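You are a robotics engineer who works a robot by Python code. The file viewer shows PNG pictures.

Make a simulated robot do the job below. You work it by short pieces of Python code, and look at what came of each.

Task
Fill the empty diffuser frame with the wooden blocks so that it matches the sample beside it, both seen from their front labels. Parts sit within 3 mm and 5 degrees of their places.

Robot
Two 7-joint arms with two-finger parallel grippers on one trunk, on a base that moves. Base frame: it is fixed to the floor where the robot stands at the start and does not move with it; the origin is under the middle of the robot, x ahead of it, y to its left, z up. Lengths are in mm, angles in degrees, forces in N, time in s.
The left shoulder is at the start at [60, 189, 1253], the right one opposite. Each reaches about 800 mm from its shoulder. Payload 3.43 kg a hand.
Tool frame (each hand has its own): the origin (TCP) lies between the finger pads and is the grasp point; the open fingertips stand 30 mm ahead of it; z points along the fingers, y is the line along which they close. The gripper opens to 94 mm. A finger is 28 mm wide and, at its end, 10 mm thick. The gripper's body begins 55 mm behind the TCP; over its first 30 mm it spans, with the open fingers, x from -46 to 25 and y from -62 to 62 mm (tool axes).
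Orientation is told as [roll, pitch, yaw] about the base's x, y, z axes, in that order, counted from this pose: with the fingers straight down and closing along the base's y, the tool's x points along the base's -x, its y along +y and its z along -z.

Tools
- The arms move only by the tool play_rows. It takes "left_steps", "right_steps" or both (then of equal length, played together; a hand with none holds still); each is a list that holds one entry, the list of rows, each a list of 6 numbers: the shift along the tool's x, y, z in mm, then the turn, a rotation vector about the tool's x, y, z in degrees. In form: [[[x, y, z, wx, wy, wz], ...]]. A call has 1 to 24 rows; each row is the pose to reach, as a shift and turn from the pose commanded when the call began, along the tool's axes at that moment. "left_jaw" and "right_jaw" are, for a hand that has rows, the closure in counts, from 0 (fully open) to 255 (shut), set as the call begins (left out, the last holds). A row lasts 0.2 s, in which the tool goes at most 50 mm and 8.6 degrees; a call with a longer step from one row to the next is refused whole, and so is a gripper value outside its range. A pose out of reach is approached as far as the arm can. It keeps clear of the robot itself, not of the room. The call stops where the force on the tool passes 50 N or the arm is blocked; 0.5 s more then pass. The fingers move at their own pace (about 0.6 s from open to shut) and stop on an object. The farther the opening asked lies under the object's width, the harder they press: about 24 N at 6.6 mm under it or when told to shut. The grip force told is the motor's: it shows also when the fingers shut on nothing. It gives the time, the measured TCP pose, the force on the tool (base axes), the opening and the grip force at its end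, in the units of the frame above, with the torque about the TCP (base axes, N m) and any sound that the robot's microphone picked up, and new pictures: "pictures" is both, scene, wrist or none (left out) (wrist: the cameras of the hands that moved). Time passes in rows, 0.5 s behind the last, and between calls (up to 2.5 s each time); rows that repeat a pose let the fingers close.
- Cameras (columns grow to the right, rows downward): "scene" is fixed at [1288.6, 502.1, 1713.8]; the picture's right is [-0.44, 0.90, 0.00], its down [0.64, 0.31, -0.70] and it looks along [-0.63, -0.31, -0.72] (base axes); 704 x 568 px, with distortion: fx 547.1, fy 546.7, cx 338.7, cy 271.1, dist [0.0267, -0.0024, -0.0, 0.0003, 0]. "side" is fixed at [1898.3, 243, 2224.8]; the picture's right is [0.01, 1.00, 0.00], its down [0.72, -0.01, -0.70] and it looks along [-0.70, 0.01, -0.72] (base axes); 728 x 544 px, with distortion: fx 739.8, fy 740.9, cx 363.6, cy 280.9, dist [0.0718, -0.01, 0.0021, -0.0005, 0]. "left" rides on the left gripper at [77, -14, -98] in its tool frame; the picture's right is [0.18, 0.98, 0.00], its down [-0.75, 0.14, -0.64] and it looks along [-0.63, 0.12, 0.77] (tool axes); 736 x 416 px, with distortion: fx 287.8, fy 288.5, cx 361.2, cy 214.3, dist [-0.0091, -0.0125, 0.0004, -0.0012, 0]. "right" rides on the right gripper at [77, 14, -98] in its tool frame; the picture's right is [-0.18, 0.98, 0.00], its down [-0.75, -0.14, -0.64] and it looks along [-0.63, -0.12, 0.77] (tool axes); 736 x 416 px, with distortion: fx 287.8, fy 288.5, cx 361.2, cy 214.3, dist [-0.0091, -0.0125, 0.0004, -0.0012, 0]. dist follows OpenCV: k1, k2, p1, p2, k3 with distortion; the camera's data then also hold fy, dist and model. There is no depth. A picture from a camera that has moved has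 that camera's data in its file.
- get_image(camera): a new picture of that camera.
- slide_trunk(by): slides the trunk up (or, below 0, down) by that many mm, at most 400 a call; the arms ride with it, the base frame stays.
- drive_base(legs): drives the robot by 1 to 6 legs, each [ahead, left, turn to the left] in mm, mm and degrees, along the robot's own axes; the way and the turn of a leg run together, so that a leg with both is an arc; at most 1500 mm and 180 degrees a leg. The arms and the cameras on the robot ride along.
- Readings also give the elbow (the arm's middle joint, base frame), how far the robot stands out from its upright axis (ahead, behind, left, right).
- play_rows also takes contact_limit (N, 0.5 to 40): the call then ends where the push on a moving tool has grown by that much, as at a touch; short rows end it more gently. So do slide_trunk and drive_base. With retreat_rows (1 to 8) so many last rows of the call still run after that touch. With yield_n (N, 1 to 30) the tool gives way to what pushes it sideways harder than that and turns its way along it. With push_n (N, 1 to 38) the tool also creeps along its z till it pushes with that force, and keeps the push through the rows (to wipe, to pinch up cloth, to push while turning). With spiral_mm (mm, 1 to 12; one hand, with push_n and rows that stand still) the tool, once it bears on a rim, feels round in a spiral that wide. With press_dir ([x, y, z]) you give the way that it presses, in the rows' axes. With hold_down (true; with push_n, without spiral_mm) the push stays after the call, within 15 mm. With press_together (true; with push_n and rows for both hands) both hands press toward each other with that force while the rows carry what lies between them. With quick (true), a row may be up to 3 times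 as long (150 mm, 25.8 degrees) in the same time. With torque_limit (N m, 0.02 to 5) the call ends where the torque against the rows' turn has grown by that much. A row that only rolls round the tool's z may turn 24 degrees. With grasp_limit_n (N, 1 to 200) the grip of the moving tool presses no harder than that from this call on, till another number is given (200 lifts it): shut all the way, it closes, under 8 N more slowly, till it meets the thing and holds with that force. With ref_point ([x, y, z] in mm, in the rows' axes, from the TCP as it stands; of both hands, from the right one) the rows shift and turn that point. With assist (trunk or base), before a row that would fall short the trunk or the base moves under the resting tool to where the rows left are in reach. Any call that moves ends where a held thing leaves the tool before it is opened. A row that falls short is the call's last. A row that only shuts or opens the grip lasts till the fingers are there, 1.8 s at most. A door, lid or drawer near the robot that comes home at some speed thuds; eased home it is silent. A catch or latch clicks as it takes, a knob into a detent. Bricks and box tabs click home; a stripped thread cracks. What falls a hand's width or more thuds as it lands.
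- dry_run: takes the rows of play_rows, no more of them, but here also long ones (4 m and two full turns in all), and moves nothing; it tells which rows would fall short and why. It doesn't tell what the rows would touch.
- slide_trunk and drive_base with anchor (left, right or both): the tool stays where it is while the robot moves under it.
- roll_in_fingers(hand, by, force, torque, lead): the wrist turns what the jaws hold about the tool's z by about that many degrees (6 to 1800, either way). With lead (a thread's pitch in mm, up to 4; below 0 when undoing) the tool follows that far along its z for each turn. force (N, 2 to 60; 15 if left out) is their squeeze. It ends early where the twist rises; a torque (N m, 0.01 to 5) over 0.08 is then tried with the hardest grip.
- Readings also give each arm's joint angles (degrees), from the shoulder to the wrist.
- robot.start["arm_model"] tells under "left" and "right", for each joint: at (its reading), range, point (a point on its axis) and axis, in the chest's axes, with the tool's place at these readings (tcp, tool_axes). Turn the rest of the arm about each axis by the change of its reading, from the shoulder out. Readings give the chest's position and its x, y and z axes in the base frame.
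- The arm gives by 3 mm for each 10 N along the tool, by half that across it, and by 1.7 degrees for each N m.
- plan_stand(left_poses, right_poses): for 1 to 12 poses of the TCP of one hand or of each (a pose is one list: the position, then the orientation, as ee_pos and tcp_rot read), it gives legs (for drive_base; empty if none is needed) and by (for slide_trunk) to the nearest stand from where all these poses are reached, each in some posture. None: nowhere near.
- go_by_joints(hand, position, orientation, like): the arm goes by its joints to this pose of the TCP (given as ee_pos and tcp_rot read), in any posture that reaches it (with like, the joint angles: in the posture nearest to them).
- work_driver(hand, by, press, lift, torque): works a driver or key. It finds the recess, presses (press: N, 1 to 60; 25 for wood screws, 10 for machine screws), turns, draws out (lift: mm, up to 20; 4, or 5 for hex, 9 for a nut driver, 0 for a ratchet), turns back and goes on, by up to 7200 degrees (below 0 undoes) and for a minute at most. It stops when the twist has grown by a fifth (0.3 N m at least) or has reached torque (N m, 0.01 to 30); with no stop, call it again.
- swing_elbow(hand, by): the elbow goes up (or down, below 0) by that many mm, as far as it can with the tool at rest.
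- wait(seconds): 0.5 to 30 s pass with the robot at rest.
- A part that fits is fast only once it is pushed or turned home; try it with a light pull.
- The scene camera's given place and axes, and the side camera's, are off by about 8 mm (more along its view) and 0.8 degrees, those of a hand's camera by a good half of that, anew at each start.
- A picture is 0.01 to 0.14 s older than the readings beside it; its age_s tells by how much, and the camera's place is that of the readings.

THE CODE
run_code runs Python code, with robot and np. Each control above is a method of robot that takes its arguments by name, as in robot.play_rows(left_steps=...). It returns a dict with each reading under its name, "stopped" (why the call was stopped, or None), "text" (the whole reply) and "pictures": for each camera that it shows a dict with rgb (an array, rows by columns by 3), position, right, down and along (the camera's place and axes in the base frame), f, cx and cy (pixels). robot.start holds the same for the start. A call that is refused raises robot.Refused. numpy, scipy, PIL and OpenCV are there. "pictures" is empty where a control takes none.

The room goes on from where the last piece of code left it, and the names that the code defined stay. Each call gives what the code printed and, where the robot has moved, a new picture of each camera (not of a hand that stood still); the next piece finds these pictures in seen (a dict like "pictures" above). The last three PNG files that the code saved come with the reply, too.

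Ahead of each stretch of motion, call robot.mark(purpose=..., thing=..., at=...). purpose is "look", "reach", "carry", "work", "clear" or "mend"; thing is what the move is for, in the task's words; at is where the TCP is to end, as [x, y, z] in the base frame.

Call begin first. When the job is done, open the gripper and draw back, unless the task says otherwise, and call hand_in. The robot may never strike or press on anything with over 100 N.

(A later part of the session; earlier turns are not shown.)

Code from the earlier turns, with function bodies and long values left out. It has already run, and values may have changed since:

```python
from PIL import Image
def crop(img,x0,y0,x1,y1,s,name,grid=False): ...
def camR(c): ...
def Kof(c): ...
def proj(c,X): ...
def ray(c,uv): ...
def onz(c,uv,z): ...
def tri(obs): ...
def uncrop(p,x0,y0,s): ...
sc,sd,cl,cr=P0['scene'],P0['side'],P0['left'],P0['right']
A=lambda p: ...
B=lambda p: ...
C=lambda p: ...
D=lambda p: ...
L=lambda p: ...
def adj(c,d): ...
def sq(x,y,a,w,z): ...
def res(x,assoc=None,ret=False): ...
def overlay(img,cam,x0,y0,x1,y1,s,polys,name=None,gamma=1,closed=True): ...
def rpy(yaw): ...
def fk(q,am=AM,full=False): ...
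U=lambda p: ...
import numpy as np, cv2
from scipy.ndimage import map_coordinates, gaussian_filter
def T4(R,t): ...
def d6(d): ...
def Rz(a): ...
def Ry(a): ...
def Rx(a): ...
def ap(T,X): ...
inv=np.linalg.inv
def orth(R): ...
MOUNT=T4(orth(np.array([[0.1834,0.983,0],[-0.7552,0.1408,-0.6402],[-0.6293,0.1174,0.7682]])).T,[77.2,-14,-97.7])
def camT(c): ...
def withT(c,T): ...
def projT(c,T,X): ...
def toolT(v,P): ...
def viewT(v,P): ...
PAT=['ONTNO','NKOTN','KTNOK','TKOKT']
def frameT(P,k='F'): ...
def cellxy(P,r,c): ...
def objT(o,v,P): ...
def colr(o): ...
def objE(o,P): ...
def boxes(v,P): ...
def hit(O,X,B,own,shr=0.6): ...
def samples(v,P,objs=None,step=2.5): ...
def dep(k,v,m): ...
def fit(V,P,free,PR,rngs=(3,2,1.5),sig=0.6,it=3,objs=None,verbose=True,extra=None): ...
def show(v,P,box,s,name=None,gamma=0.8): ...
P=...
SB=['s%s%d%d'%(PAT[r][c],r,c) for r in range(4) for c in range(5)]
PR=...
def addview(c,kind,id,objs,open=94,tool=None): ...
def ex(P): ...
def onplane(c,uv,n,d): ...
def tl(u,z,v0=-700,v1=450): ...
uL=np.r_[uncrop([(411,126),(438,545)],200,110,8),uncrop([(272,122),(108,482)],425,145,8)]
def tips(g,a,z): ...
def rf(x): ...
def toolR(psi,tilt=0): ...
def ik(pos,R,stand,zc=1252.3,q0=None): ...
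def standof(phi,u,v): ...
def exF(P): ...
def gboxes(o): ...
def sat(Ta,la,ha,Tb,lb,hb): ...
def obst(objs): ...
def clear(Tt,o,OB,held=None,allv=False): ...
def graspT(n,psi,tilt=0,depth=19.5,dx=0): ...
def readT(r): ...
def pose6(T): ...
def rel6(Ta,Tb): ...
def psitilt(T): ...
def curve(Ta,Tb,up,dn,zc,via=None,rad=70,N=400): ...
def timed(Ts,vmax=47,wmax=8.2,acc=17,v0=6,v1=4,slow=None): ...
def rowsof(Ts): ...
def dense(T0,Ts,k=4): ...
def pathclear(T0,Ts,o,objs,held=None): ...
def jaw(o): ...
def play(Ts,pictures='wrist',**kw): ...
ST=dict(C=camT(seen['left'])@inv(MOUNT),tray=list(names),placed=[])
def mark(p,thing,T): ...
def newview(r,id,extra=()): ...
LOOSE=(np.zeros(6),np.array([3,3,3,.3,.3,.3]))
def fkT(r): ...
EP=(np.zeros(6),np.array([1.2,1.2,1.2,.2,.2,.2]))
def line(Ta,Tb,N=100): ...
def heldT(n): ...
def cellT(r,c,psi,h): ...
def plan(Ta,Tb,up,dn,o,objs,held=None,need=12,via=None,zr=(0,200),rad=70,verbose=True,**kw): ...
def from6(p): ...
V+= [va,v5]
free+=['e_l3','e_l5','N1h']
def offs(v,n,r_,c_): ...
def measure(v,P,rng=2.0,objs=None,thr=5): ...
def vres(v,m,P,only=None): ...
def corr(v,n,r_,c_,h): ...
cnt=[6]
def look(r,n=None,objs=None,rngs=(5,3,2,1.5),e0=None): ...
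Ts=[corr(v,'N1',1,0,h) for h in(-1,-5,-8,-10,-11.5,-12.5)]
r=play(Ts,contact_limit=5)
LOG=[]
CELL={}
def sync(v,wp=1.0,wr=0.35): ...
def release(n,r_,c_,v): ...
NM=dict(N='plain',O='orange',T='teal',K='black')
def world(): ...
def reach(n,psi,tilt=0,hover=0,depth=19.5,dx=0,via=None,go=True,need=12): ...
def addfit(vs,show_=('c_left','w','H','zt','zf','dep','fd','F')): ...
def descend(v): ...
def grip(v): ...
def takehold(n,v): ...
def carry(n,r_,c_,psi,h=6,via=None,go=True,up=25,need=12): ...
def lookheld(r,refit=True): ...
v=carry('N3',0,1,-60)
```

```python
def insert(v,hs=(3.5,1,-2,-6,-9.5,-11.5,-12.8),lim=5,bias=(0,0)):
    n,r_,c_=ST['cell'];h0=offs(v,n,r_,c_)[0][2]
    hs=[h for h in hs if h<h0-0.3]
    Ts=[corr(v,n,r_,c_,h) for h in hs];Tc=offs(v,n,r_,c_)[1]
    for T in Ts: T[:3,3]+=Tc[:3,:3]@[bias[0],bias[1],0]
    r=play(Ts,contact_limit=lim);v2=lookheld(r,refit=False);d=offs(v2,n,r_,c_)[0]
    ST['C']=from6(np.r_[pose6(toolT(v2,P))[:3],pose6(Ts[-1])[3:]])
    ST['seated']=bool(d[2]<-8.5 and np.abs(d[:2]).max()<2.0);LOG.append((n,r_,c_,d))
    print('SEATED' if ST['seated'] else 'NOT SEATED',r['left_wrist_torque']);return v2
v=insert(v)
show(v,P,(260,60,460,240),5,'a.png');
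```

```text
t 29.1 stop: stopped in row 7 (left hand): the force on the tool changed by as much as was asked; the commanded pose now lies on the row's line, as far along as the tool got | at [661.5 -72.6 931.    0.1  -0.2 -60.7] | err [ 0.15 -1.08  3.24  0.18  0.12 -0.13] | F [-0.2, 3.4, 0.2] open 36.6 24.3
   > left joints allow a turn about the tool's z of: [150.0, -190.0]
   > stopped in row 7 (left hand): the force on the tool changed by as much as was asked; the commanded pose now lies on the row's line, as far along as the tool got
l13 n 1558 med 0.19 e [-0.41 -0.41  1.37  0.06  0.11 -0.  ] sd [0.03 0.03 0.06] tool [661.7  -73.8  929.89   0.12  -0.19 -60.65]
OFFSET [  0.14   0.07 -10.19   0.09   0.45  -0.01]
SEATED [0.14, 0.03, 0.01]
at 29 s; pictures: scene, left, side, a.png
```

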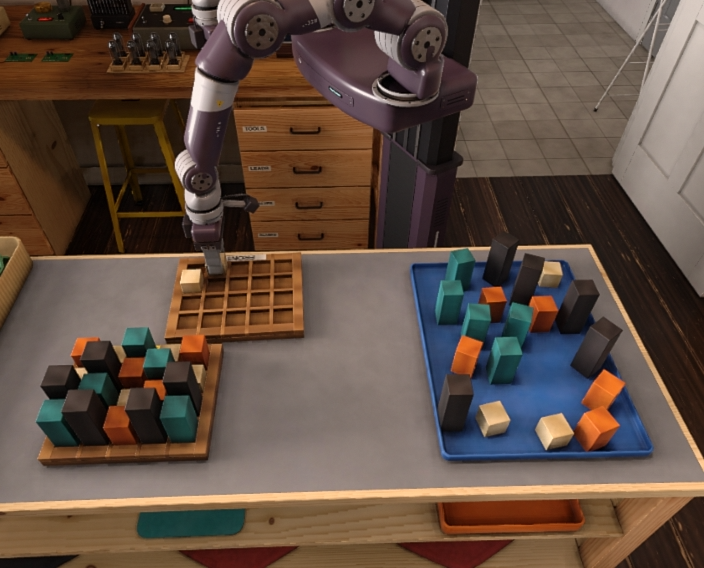

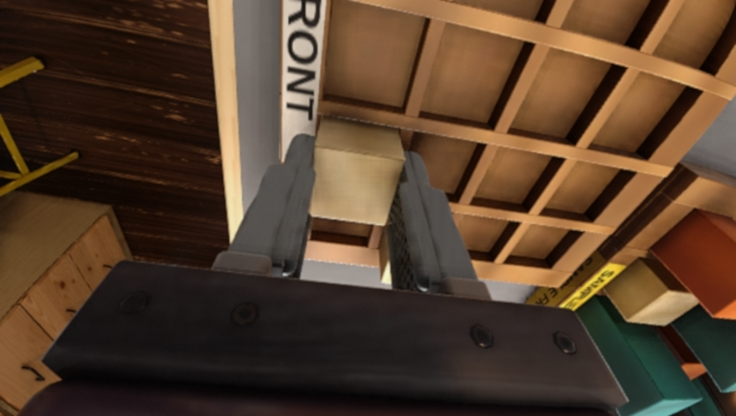

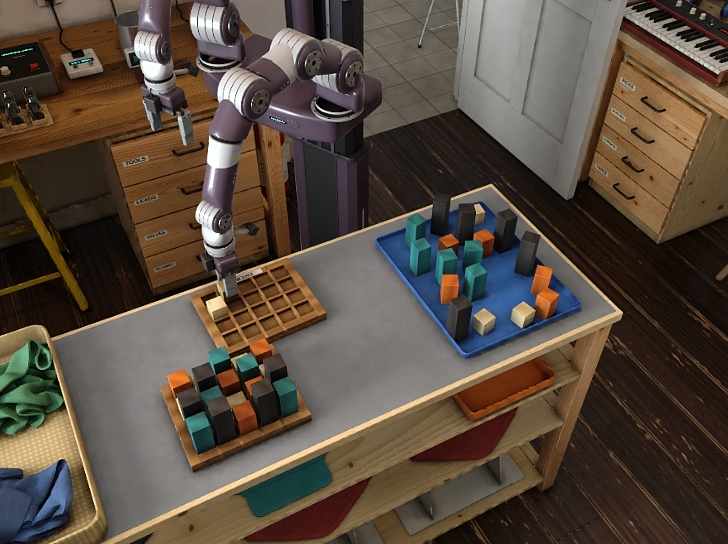

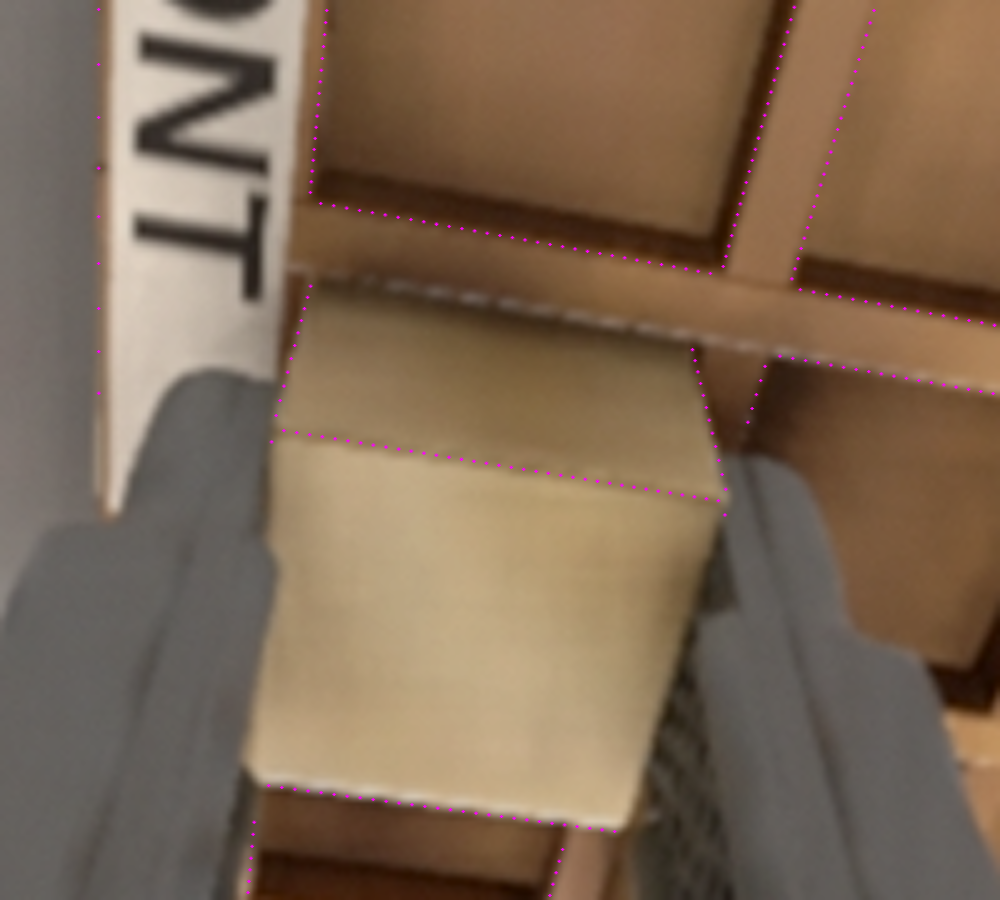

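```python
v=release('N3',0,1,v)
for n,tl_s in(('O5',(10,13,16)),('N5',(6,9,12)),('O4',(0,4,7))):
  for tl_ in tl_s:
    G=graspT(n,P[n][2],tl_);Us=[]
    for dz in(130,60,0):
        U_=G.copy();U_[2,3]+=dz;Us.append(U_)
    mid=from6([680,300,1080,0,0,0])
    print(n,tl_,clear(G,48.4,obst([o for o in world() if o not in(n,'O5')]),allv=True)[:2],robot.dry_run(left_steps=[rowsof([mid]+Us)])['text'][:300])
```

```text
t 30.4 stop: None | at [662.1 -72.9 929.5   0.1  -0.1 -60.7] | err [ 0.29  0.36 -0.36 -0.03  0.17 -0.13] | F [0.6, 0.2, -0.6] open 47.9 0.0
   > left joints allow a turn about the tool's z of: [150.0, -190.0]
l14 n 1682 med 0.19 e [ 0.69  0.03  0.33 -0.12  0.09 -0.01] sd [0.03 0.02 0.05] tool [661.68 -72.82 929.19   0.09  -0.16 -60.65]
O5 10 [(np.float64(2.4550341169682675), 'N5', 'tip'), (np.float64(5.0682940223767865), 'O4', 'fin')] left hand would fall short: row 2, 3, 4 (row 2: joint 6 at its end (1 is at the shoulder); short by 24.0 mm and 3.0 degrees; no clear posture reaches the last pose from here; it does with the base 71.0 mm ahead and 71.0 to the left; it does with the tool turned by [22.0, -20.0, 0.0] degrees about th
O5 13 [(np.float64(2.3618503031680227), 'N5', 'tip'), (np.float64(4.601003420970137), 'O4', 'fin')] left hand would fall short: row 4 (row 4: joint 6 at its end (1 is at the shoulder); short by 20.0 mm and 0.0 degrees; the last pose is in reach with the trunk moved by -50.0 mm; with assist the robot looks for a place from which the rows are in reach)
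O5 16 [(np.float64(2.374798778951167), 'N5', 'tip'), (np.float64(4.105105769372379), 'O4', 'fin')] every row is in reach
N5 6 [(np.float64(25.585333893385517), 'N4', 'fin'), (np.float64(30.276058534849433), 'T5', 'body')] left hand would fall short: row 2, 3, 4 (row 2: joint 6 at its end (1 is at the shoulder); short by 14.0 mm and 1.0 degrees; no clear posture reaches the last pose from here; it does with the base 71.0 mm ahead and 71.0 to the left; it does with the tool turned by [30.0, -3.0, 2.0] degrees about the
N5 9 [(np.float64(25.485959630303203), 'N4', 'fin'), (np.float64(28.773808367390018), 'T5', 'cam')] every row is in reach
N5 12 [(np.float64(22.261973836835068), 'T5', 'cam'), (np.float64(25.437550212863147), 'N4', 'fin')] every row is in reach
O4 0 [(np.float64(15.71095022581622), 'K4', 'body'), (np.float64(40.54809015782026), 'N5', 'tip')] left hand would fall short: row 2, 3, 4 (row 2: joint 6 at its end (1 is at the shoulder); short by 61.0 mm and 11.0 degrees; no clear posture reaches the last pose from here; it does with the base 71.0 mm ahead and 71.0 to the left; it does with the tool turned by [28.0, -11.0, 0.0] degrees about t
O4 4 [(np.float64(11.344296669309838), 'K4', 'car'), (np.float64(40.35615838665084), 'N5', 'tip')] left hand would fall short: row 2, 3, 4 (row 2: joint 6 at its end (1 is at the shoulder); short by 23.0 mm and 4.0 degrees; no clear posture reaches the last pose from here; it does with the base 71.0 mm ahead and 71.0 to the left; it does with the tool turned by [14.0, -5.0, 0.0] degrees about the
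O4 7 [(np.float64(7.592399542375475), 'K4', 'car'), (np.float64(40.201928414222586), 'N5', 'tip')] every row is in reach
at 30 s; pictures: scene, left, side
```

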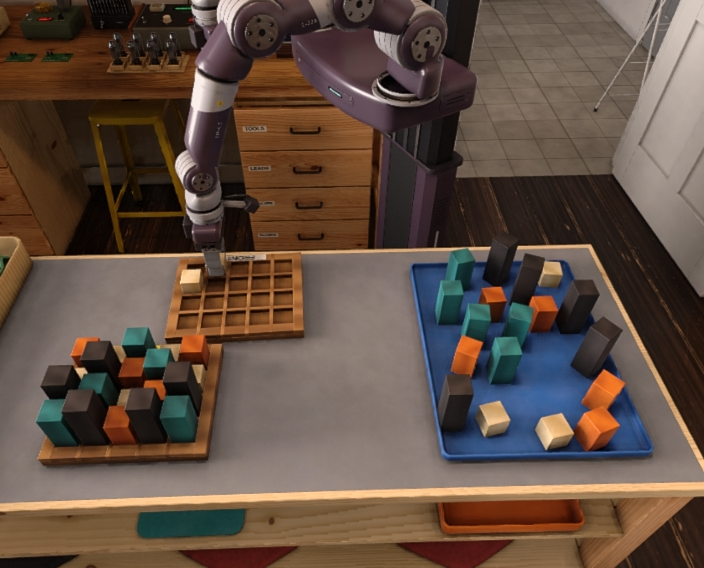

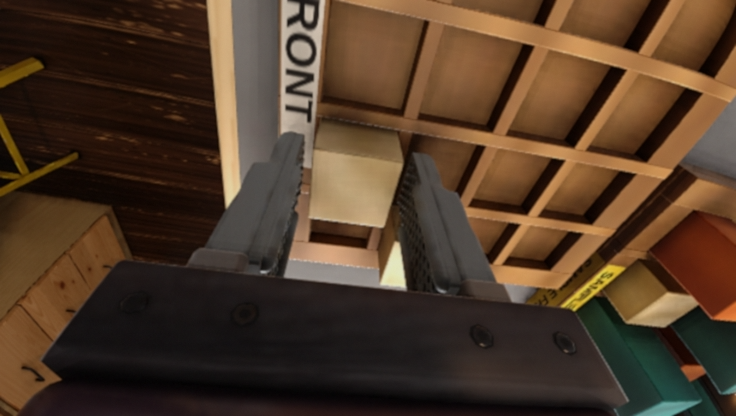

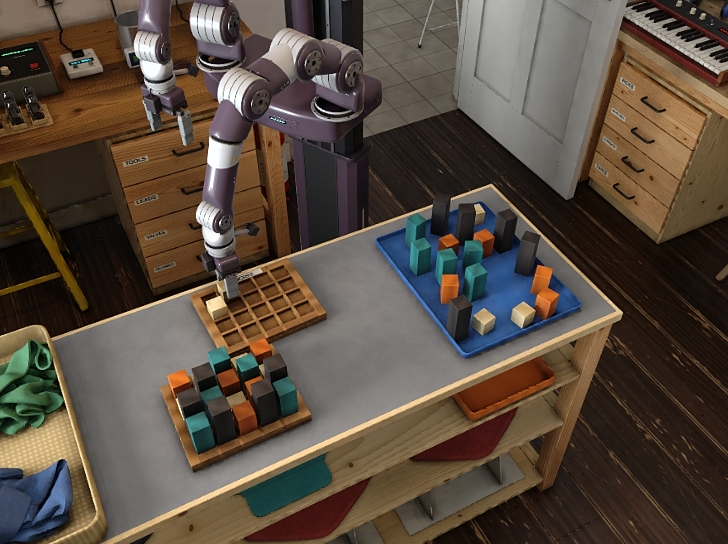

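```python
def reach(n,psi,tilt=0,hover=0,depth=19.5,dx=0,via=None,go=True,need=12,op=48):
    psi=P[n][2]+90*np.round((psi-P[n][2])/90)
    G=graspT(n,psi,tilt,depth,dx);ST['G']=(n,psi,tilt,depth,dx);Hv=G.copy();Hv[2,3]+=hover
    print('grasp room',[(round(a,1),b,c) for a,b,c in clear(G,op+.4,obst([o for o in world() if o!=n]),allv=True)[:2]])
    Ts=plan(ST['C'],Hv,28,max(32-hover,8),48.4,world(),via=via,need=need,v1=3)
    if len(Ts)>24: print('too long');return None
    t=robot.dry_run(left_steps=[rowsof(Ts+([G] if hover and len(Ts)<24 else []))])['text']
    if t!='every row is in reach' or not go: print(t);return None
    mark('reach','wooden block (%s)'%NM[n[0]],G)
    r=play(Ts,left_jaw=jaw(op));v=look(r);print('off aim',rel6(Hv,toolT(v,P)));ST['v']=v;return v
v=reach('O5',47,tilt=17,hover=35,depth=18.5,dx=1.5,op=45)
if v:
    addfit([v]);show(v,P,(0,0,736,416),2,'a.png')
    print(clear(graspT(*ST['G']),45.4,obst([o for o in world() if o!='O5']),allv=True)[:3])
```

```text
grasp room [(np.float64(4.1), 'N5', 'tip'), (np.float64(6.0), 'O4', 'fin')]
plan up 28 down 8 rows 21 ends 4.7 11.8
t 35.8 stop: None | at [707.  688.  980.6   0.1 -16.8  47.1] | err [ 0.44 -0.31  0.36  0.14  0.05 -0.23] | F [0.6, 0.0, -0.1] open 44.7 0.1
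   > left joints allow a turn about the tool's z of: [160.0, -180.0]
l15 n 264 med 0.60 e [-1.44  3.26  1.37  0.02 -0.08 -0.45] sd [0.21 0.12 0.17] tool [705.78 691.4  978.29  -0.01 -17.02  47.61]
off aim [-1.62  2.72  1.04 -0.06 -0.02 -0.23]
sc0 2569 med|r| 0.17; sd0 1954 med|r| 0.14; l0 890 med|r| 0.23; l1 1080 med|r| 0.20; l2b 1207 med|r| 0.25; l3 805 med|r| 0.23; l5 1560 med|r| 0.21; l9 1140 med|r| 0.27; l15 276 med|r| 0.35; 
c_left [2.89 1.59 4.93 0.15 0.03 0.34]; w [37.57  0.24]; H [ 39.63  64.6   89.49 114.35]; zt [868.67]; zf [889.53]; dep [10.17]; fd [45.89 39.11 38.64 39.17]; F [698.27   0.56  29.45]
[(np.float64(4.117662813691876), 'N5', 'tip'), (np.float64(6.8740525374674775), 'O4', 'fin'), (np.float64(30.42303902712471), 'K4', 'up')]
at 36 s; pictures: scene, left, side, a.png
```

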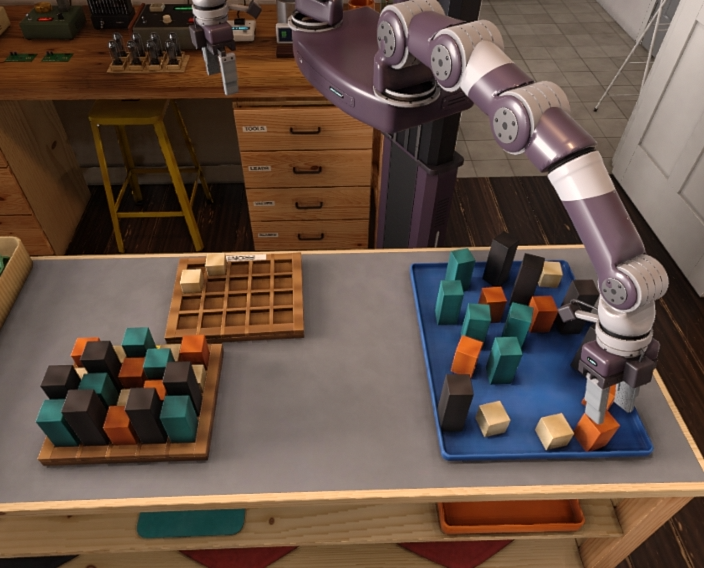

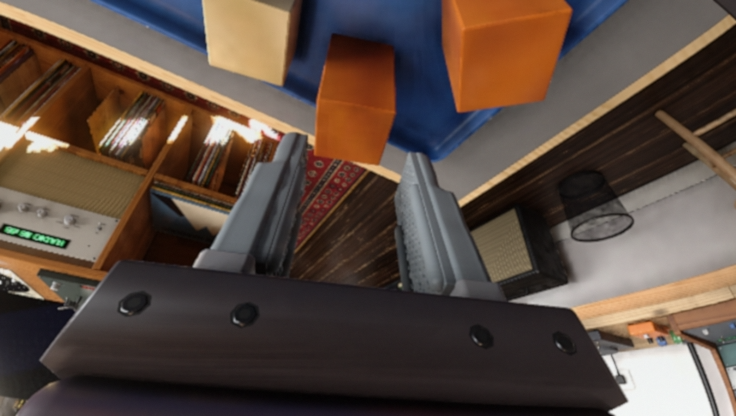

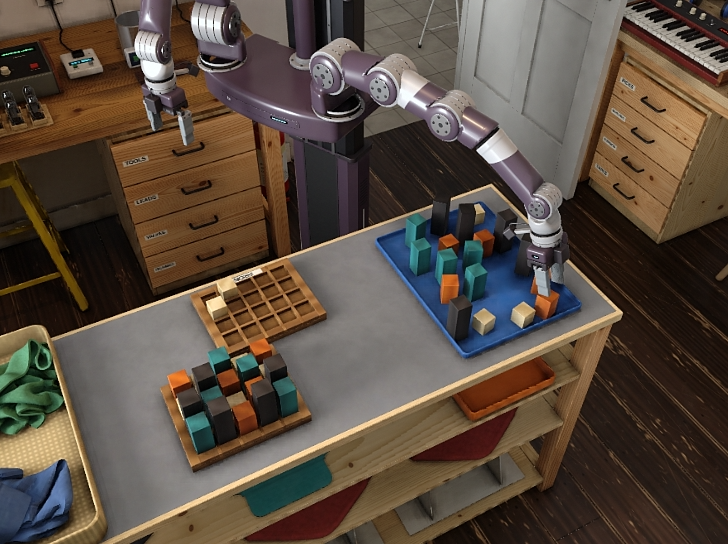

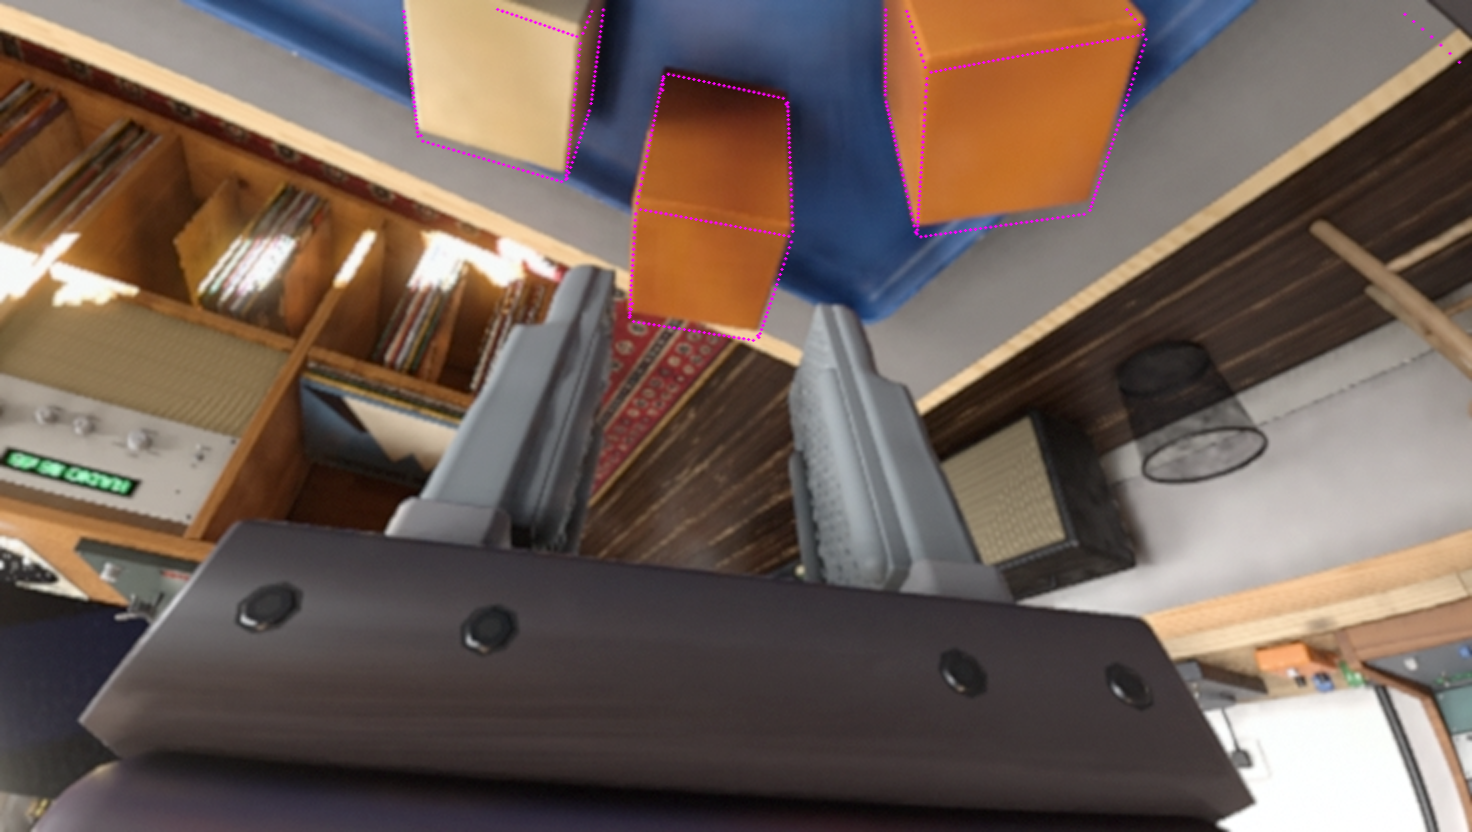

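```python
def score(v,objs):
    s=samples(v,P,objs);m=measure(v,P,1.0,objs)
    if m is None or len(m['t'])==0: return 0
    return (m['w']*np.exp(-0.5*(m['off']/0.6)**2)).sum()/len(s['q'])
def coarse(v,objs,R=6,st=1.5):
    k='e_'+v['id'];s=samples(v,P,objs);X=np.zeros((len(s['t']),3))
    for o in np.unique(s['o']):
        i=s['o']==o;E=objE(o,P)[s['e'][i]];t=s['t'][i,None];X[i]=ap(objT(o,v,P),E[:,0]*(1-t)+E[:,1]*t)
    sub=slice(None,None,max(1,len(X)//500));X=X[sub];n=np.c_[-s['tg'][:,1],s['tg'][:,0]][sub]
    f=gaussian_filter(v['img'].astype(np.float32),(1.0,1.0,0));gy,gx=np.gradient(f,axis=(0,1));h,w=f.shape[:2]
    e0=P[k].copy();best=[];T0=toolT(v,P);Mc=MOUNT@d6(P['c_left']);g=np.arange(-R,R+.1,st)
    for dx in g:
        for dy in g:
            for dz in g:
                T=T0.copy();T[:3,3]+=T0[:3,:3]@[dx,dy,dz];q=np.round(projT(v['cam'],T@Mc,X)).astype(int)
                i=np.clip(q[:,1],0,h-1);j=np.clip(q[:,0],0,w-1)
                a=np.linalg.norm(gx[i,j]*n[:,:1]+gy[i,j]*n[:,1:],axis=1)
                best.append((np.minimum(a,12).mean(),dx,dy,dz))
    best.sort(reverse=True);P[k][:3]=e0[:3]+best[0][1:]
def look(r,n=None,objs=None,rngs=(3,2,1.5,1.5),e0=None):
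    id='l%d'%cnt[0];cnt[0]+=1
    v=newview(r,id,[n+'h'] if n else [])
    return solve(v,objs,rngs)
def solve(v,objs=None,rngs=(3,2,1.5,1.5)):
    id=v['id'];st=objs or [o for o in v['objs'] if o[-1]!='h'];P['e_'+id][:]=0
    coarse(v,st)
    sd_=fit([v],P,['e_'+id],{'e_'+id:LOOSE},rngs=rngs,objs=st,verbose=False)
    m=measure(v,P,1.5,st);v['q']=np.median(np.abs(vres(v,m,P)));v['sd']=sd_['e_'+id]
    print(id,'n',len(m['t']),'med %.2f score %.2f'%(v['q'],score(v,st)),'e',P['e_'+id],'tool',pose6(toolT(v,P)))
    return v
V.remove(v) if False else V.pop();free.remove('e_'+v['id'])
addfit([])
solve(v);addfit([v]);print(P['e_'+v['id']],P['O5'],P['N5'],P['O4']);show(v,P,(130,0,610,300),3,'a.png')
print(rel6(graspT(*ST['G']),toolT(v,P)),clear(graspT(*ST['G']),45.4,obst([o for o in world() if o!='O5']),allv=True)[:3])
```

```text
sc0 2568 med|r| 0.17; sd0 1952 med|r| 0.14; l0 897 med|r| 0.23; l1 1086 med|r| 0.20; l2b 1206 med|r| 0.25; l3 804 med|r| 0.24; l5 1563 med|r| 0.21; l9 1145 med|r| 0.27; 
c_left [2.96 1.57 4.28 0.16 0.01 0.31]; w [37.61  0.23]; H [ 39.65  64.63  89.54 114.42]; zt [868.97]; zf [889.8]; dep [10.16]; fd [45.92 39.14 38.66 39.2 ]; F [698.23   0.94  29.51]
l15 n 482 med 0.26 score 0.52 e [-3.61  4.36 -0.24  0.33  0.23 -0.17] tool [706.07 693.32 980.46  -0.24 -16.72  47.31]
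sc0 2567 med|r| 0.17; sd0 1952 med|r| 0.14; l0 880 med|r| 0.23; l1 1080 med|r| 0.21; l2b 1207 med|r| 0.25; l3 804 med|r| 0.24; l5 1562 med|r| 0.21; l9 1166 med|r| 0.27; l15 481 med|r| 0.25; 
c_left [ 3.02  1.78  5.77  0.22 -0.03  0.32]; w [37.54  0.23]; H [ 39.55  64.45  89.33 114.19]; zt [868.18]; zf [889.01]; dep [10.1]; fd [45.85 39.08 38.6  39.13]; F [698.42   0.39  29.46]
[-1.81  2.23 -0.47  0.2   0.24 -0.15] [712.28 691.72  47.54] [736.49 634.88  39.59] [637.08 694.37  69.25]
[-13.25   3.53 -35.     0.12   0.29   0.08] [(np.float64(3.9939015430285423), 'N5', 'tip'), (np.float64(5.974863440820986), 'O4', 'fin'), (np.float64(30.250350650644776), 'K4', 'up')]
at 36 s; pictures: a.png
```

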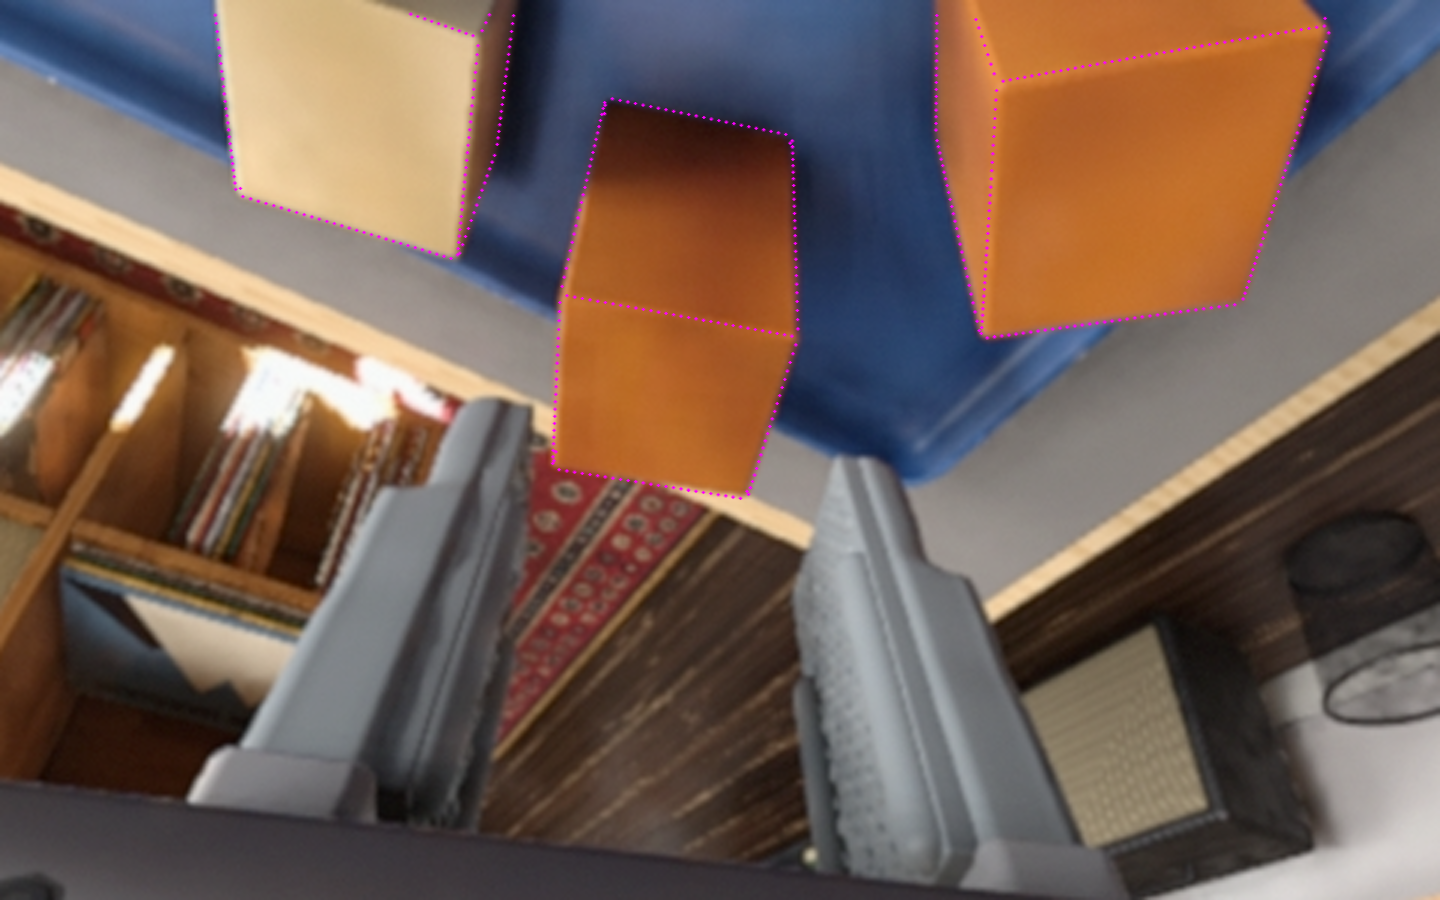

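```python
v9=[w for w in V if w['id']=='l9'][0]
a=crop(v9['img'],260,115,340,235,8,'a.png');b=crop(v9['img'],380,135,460,255,8,'a.png')
Image.fromarray(np.hstack([a,b])).save('a.png')
print(v9['open'],(projT(cl,MOUNT@d6(P['c_left']),tips(P['fg'][0]-(94-v9['open'])/2,*P['fg'][1:]))-[[260,115],[260,115],[300,135],[300,135]]+.5)*8-.5,P['fg'])
```

```text
48.1 [[346.31 152.11]
 [323.48 559.65]
 [906.06 139.77]
 [784.56 514.49]] [48.87 14.02 29.55]
at 36 s; pictures: a.png
```

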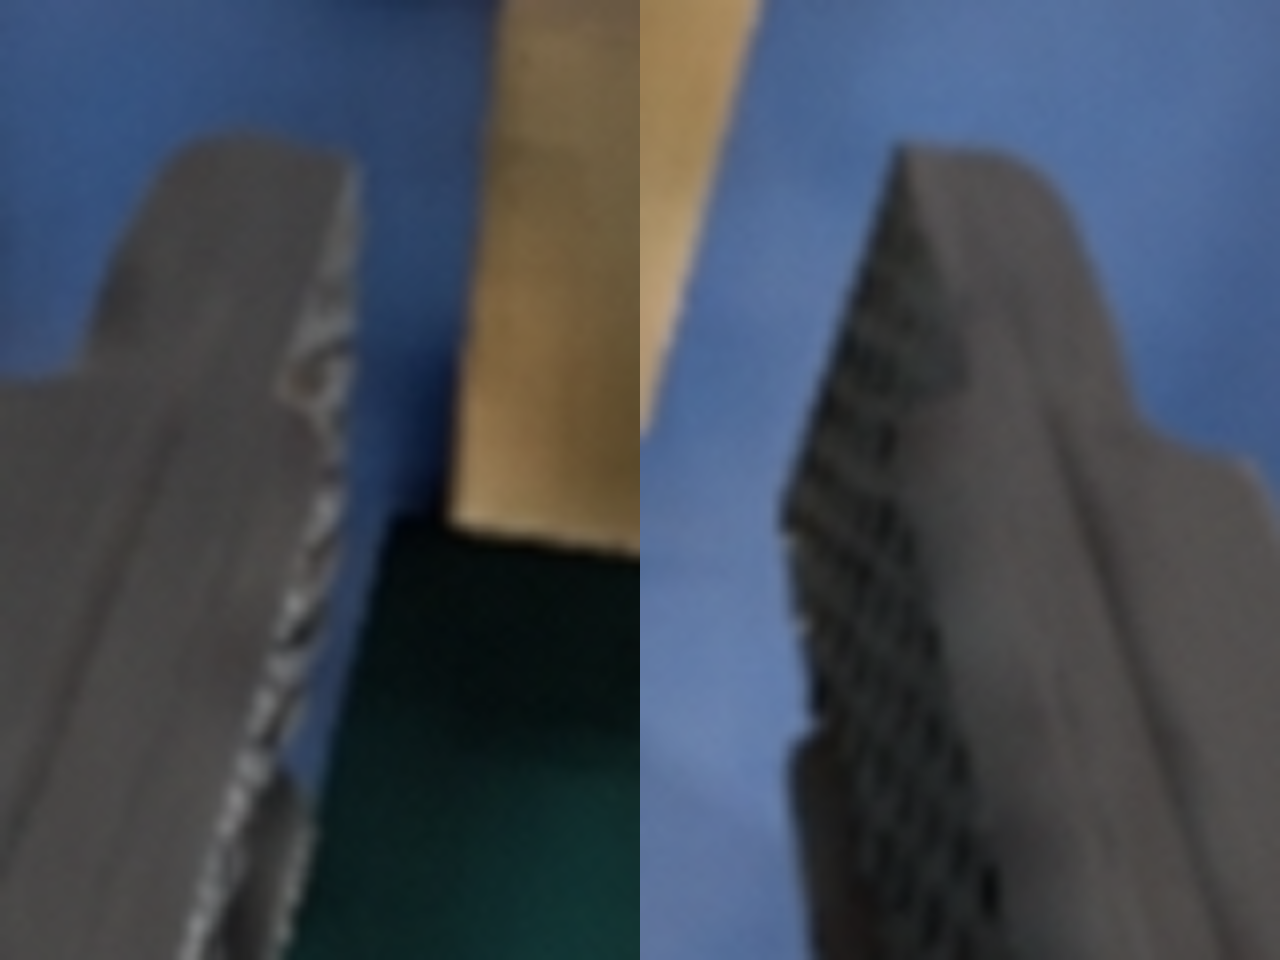

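```python
uM=np.r_[uncrop([(358,152)],260,115,8),uncrop([(259,143),(142,512)],380,135,8)]
def exF(P):
    Mc=MOUNT@d6(P['c_left']);g=P['fg']
    return np.r_[(projT(cl,Mc,tips(*g))-uL).ravel()/0.4,(projT(cl,Mc,tips(g[0]-(94-48.1)/2,*g[1:]))[[0,2,3]]-uM).ravel()/0.4]
PR['c_left']=(np.zeros(6),np.array([3,3,7,.35,.35,.35]));PR['fg']=(np.array([47.5,14,30.]),np.array([1.5,0.5,0.7]))
addfit([]);addfit([]);print(P['fg'],exF(P)*0.4)
for w in V[2:]: print(w['id'],P['e_'+w['id']])
print(rel6(graspT(*ST['G']),toolT(v,P)))
```

```text
sc0 2567 med|r| 0.18; sd0 1953 med|r| 0.14; l0 859 med|r| 0.23; l1 1073 med|r| 0.20; l2b 1209 med|r| 0.25; l3 812 med|r| 0.24; l5 1586 med|r| 0.22; l9 1169 med|r| 0.28; l15 477 med|r| 0.25; 
c_left [ 2.88  1.77  7.3   0.23 -0.01  0.29]; w [37.51  0.19]; H [ 39.5   64.38  89.27 114.13]; zt [867.1]; zf [887.87]; dep [10.06]; fd [45.84 39.08 38.6  39.13]; F [699.2    0.09  29.48]
sc0 2566 med|r| 0.18; sd0 1957 med|r| 0.14; l0 860 med|r| 0.23; l1 1073 med|r| 0.21; l2b 1209 med|r| 0.25; l3 814 med|r| 0.24; l5 1586 med|r| 0.21; l9 1175 med|r| 0.27; l15 478 med|r| 0.24; 
c_left [ 2.9   1.77  7.31  0.23 -0.01  0.29]; w [37.49  0.16]; H [ 39.48  64.35  89.25 114.1 ]; zt [867.1]; zf [887.85]; dep [10.04]; fd [45.84 39.08 38.6  39.13]; F [699.19   0.08  29.47]
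[48.17 13.76 29.14] [ 0.32 -0.21  0.14 -0.04 -0.33  0.11  0.31 -0.02 -0.51  0.27  0.22 -0.36 -0.22  0.11]
l0 [ 0.3  -0.34 -0.34 -0.03 -0.11  0.01]
l1 [ 0.96  0.63 -0.54 -0.03  0.08  0.03]
l2b [-2.35  0.36  0.43 -0.02  0.04  0.1 ]
l3 [-0.79 -0.04  0.67 -0.01 -0.03  0.1 ]
l5 [ 0.52 -0.45 -0.29 -0.05  0.13  0.04]
l9 [-0.36 -0.13  0.66 -0.1  -0.25  0.03]
l15 [-0.7   1.53 -0.5   0.19  0.24 -0.13]
[-12.34   3.45 -36.19   0.12   0.29   0.09]
at 36 s; pictures: none, as the robot has not moved
```

```python
_objT0=objT
def objT(o,v,P):
    if o[-1]=='p':
        p=P[o];r,c=CELL[o[:-1]];return frameT(P)@T4(Rz(p[2]),[*(cellxy(P,r,c)+p[:2]),-P['dep'][0]])
    return _objT0(o,v,P)
_dep0=dep
def dep(k,v,m): return k=='F' or _dep0(k,v,m)
for o in ST['placed']:
    P[o]=np.zeros(3);PR[o]=(np.zeros(3),np.array([.6,.6,.8]))
def release(n,r_,c_,v):
    assert PAT[r_][c_]==n[0] and ST['seated']
    d=rel6(frameT(P)@T4(np.eye(3),[*cellxy(P,r_,c_),0]),objT(n+'h',v,P))
    mark('clear','wooden block',ST['C'])
    r=play([ST['C']],left_jaw=jaw(48))
    P[n+'p']=np.r_[np.clip(d[:2],-.8,.8),0];ST['placed'].append(n+'p');CELL[n]=(r_,c_);PR[n+'p']=(np.zeros(3),np.array([.6,.6,.8]))
    v=look(r,objs=[o for o in world() if o!=n+'p'])
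    fit([v],P,['e_'+v['id']]+ST['placed'],{**PR,'e_'+v['id']:LOOSE,**{o:(P[o].copy(),np.array([.15,.15,.3])) for o in ST['placed'][:-1]}},rngs=(2,1.5),verbose=False)
    print('placed',n,(r_,c_),P[n+'p']);sync(v);return v
def descend(v):
    sync(v);G=graspT(*ST['G']);Tt=toolT(v,P)
    Gc=G.copy();Gc[:3,:3]=Rz(psitilt(G)[0]-psitilt(Tt)[0])@ST['C'][:3,:3]
    Ts=timed(line(ST['C'],Gc),acc=12)
    for T in Ts: T[:2,3]=Gc[:2,3]      # side shift first, above the block
    r=play(Ts);v=look(r);print('off aim',rel6(G,toolT(v,P)));return v
v=descend(v)
print(clear(toolT(v,P),45,obst(world()),allv=True)[:3])
show(v,P,(130,0,610,300),3,'a.png');
```

```text
t 37.0 stop: None | at [708.5 686.9 941.4   0.1 -16.8  47.1] | err [ 0.3   0.12 -0.15  0.09 -0.07 -0.33] | F [-1.4, 0.3, -0.2] open 44.7 0.1
   > left joints allow a turn about the tool's z of: [160.0, -180.0]
l16 n 684 med 0.28 score 0.43 e [-0.63  1.44 -0.3   0.19  0.54 -0.17] tool [707.51 687.54 941.96  -0.19 -16.43  47.31]
off aim [-0.87  1.29 -0.07  0.21  0.57  0.06]
[(np.float64(2.382809894977857), 'O5', 'fin'), (np.float64(5.271200190223752), 'O4', 'fin'), (np.float64(5.473353423681427), 'N5', 'tip')]
at 37 s; pictures: scene, left, side, a.png
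```

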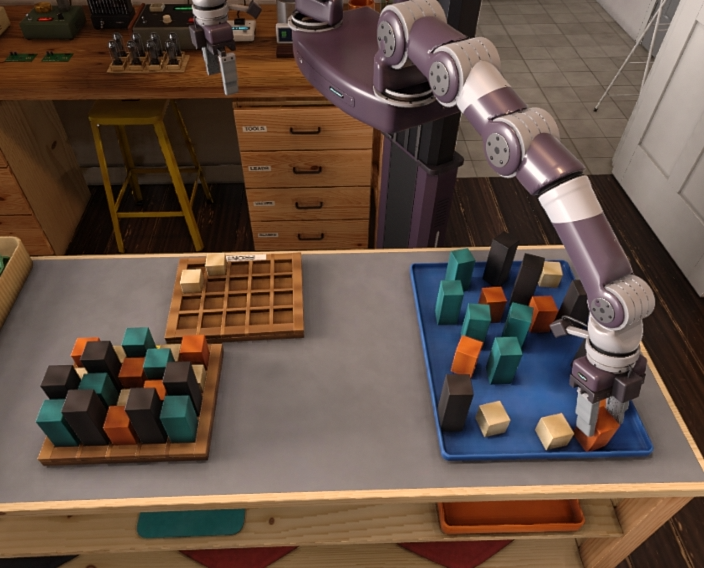

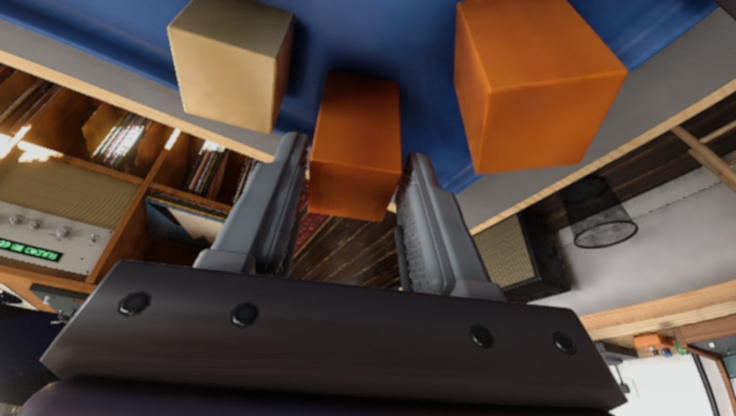

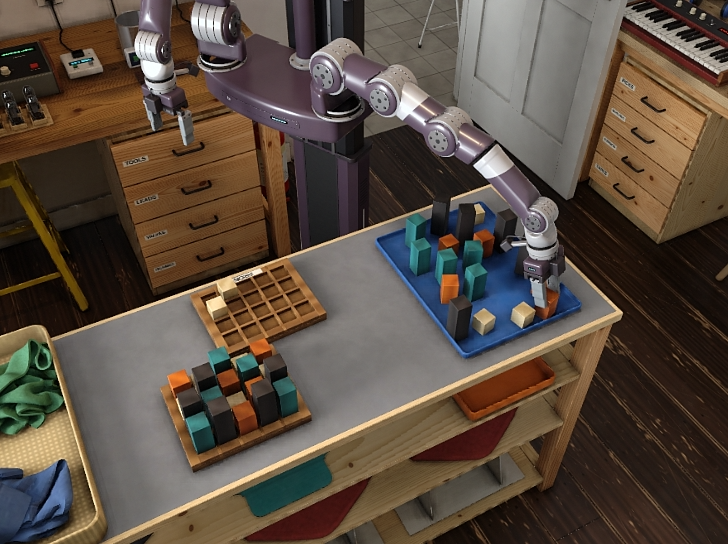

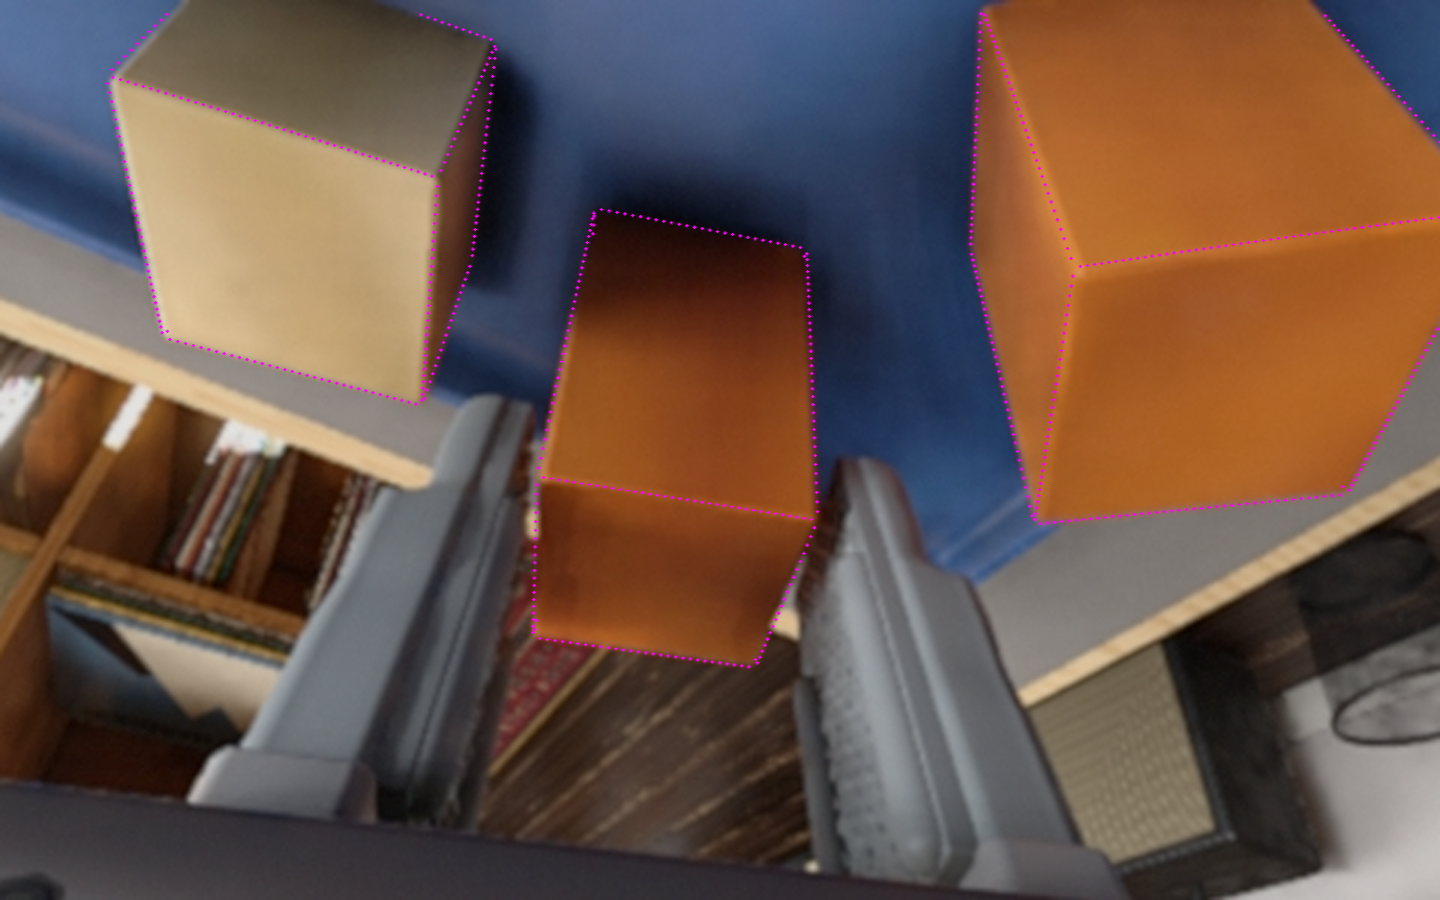

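```python
def grip(v):
    n=ST['G'][0]
    r=play([ST['C']],left_jaw=255)
    assert r['stopped'] is None and 35<r['left_opening']<39
    id='l%d'%cnt[0];cnt[0]+=1;v2=newview(r,id);k='e_'+id
    P[k]=rel6(camT(v2['cam'])@inv(MOUNT),toolT(v,P));oth=[o for o in world() if o!=n]
    try: fit([v2],P,[k],{k:(P[k].copy(),np.array([.4,.4,.4,.05,.05,.05]))},rngs=(2,1.5),objs=oth,verbose=False)
    except Exception as e: print('no fit',e)
    print('moved in grip',rel6(toolT(v,P),toolT(v2,P)))
    takehold(n,v2);sync(v2);return v2
v=grip(v)
v=carry('O5',3,2,29.5)
if v: show(v,P,(0,0,736,416),2,'a.png')
```

```text
t 37.5 stop: None | at [708.8 686.5 941.3   0.1 -16.7  47.5] | err [ 0.67 -0.29  0.51  0.11  0.01  0.1 ] | F [-0.5, 0.0, 1.2] open 37.2 23.8
   > left joints allow a turn about the tool's z of: [160.0, -180.0]
moved in grip [ 0.12 -0.52  0.11 -0.    0.   -0.15]
held O5 [ 0.25  0.02 -0.15 -0.12  0.39  0.12] bottom in tool [14.66 -0.28 73.75]
room when seated [(np.float64(45.30990593966432), 'sO04', 'tip'), (np.float64(59.204704308428745), 'N1p', 'fin')] tilt 16.8
plan up 115 down 25 rows 21 ends 9.0 6.0
t 42.9 stop: None | at [754.4  30.3 965.8   0.4 -16.9  29.1] | err [ 2.67  0.22 -3.48  0.51 -0.27 -0.2 ] | F [0.0, 0.0, 0.5] open 36.9 24.5
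   > left joints allow a turn about the tool's z of: [280.0, -90.0]
l18 n 1817 med 0.22 score 0.64 e [ 0.43  1.07  0.62  0.07 -0.06  0.03] tool [754.5   31.63 964.5    0.45 -17.14  29.12]
in hand [ 0.25  0.02 -0.15 -0.12  0.39  0.12] -> [-0.09 -0.16 -0.02 -0.25  0.01  0.07]
OFFSET [ 2.29  0.32  1.99  0.4  -0.71 -0.15]
at 43 s; pictures: scene, left, side, a.png
```

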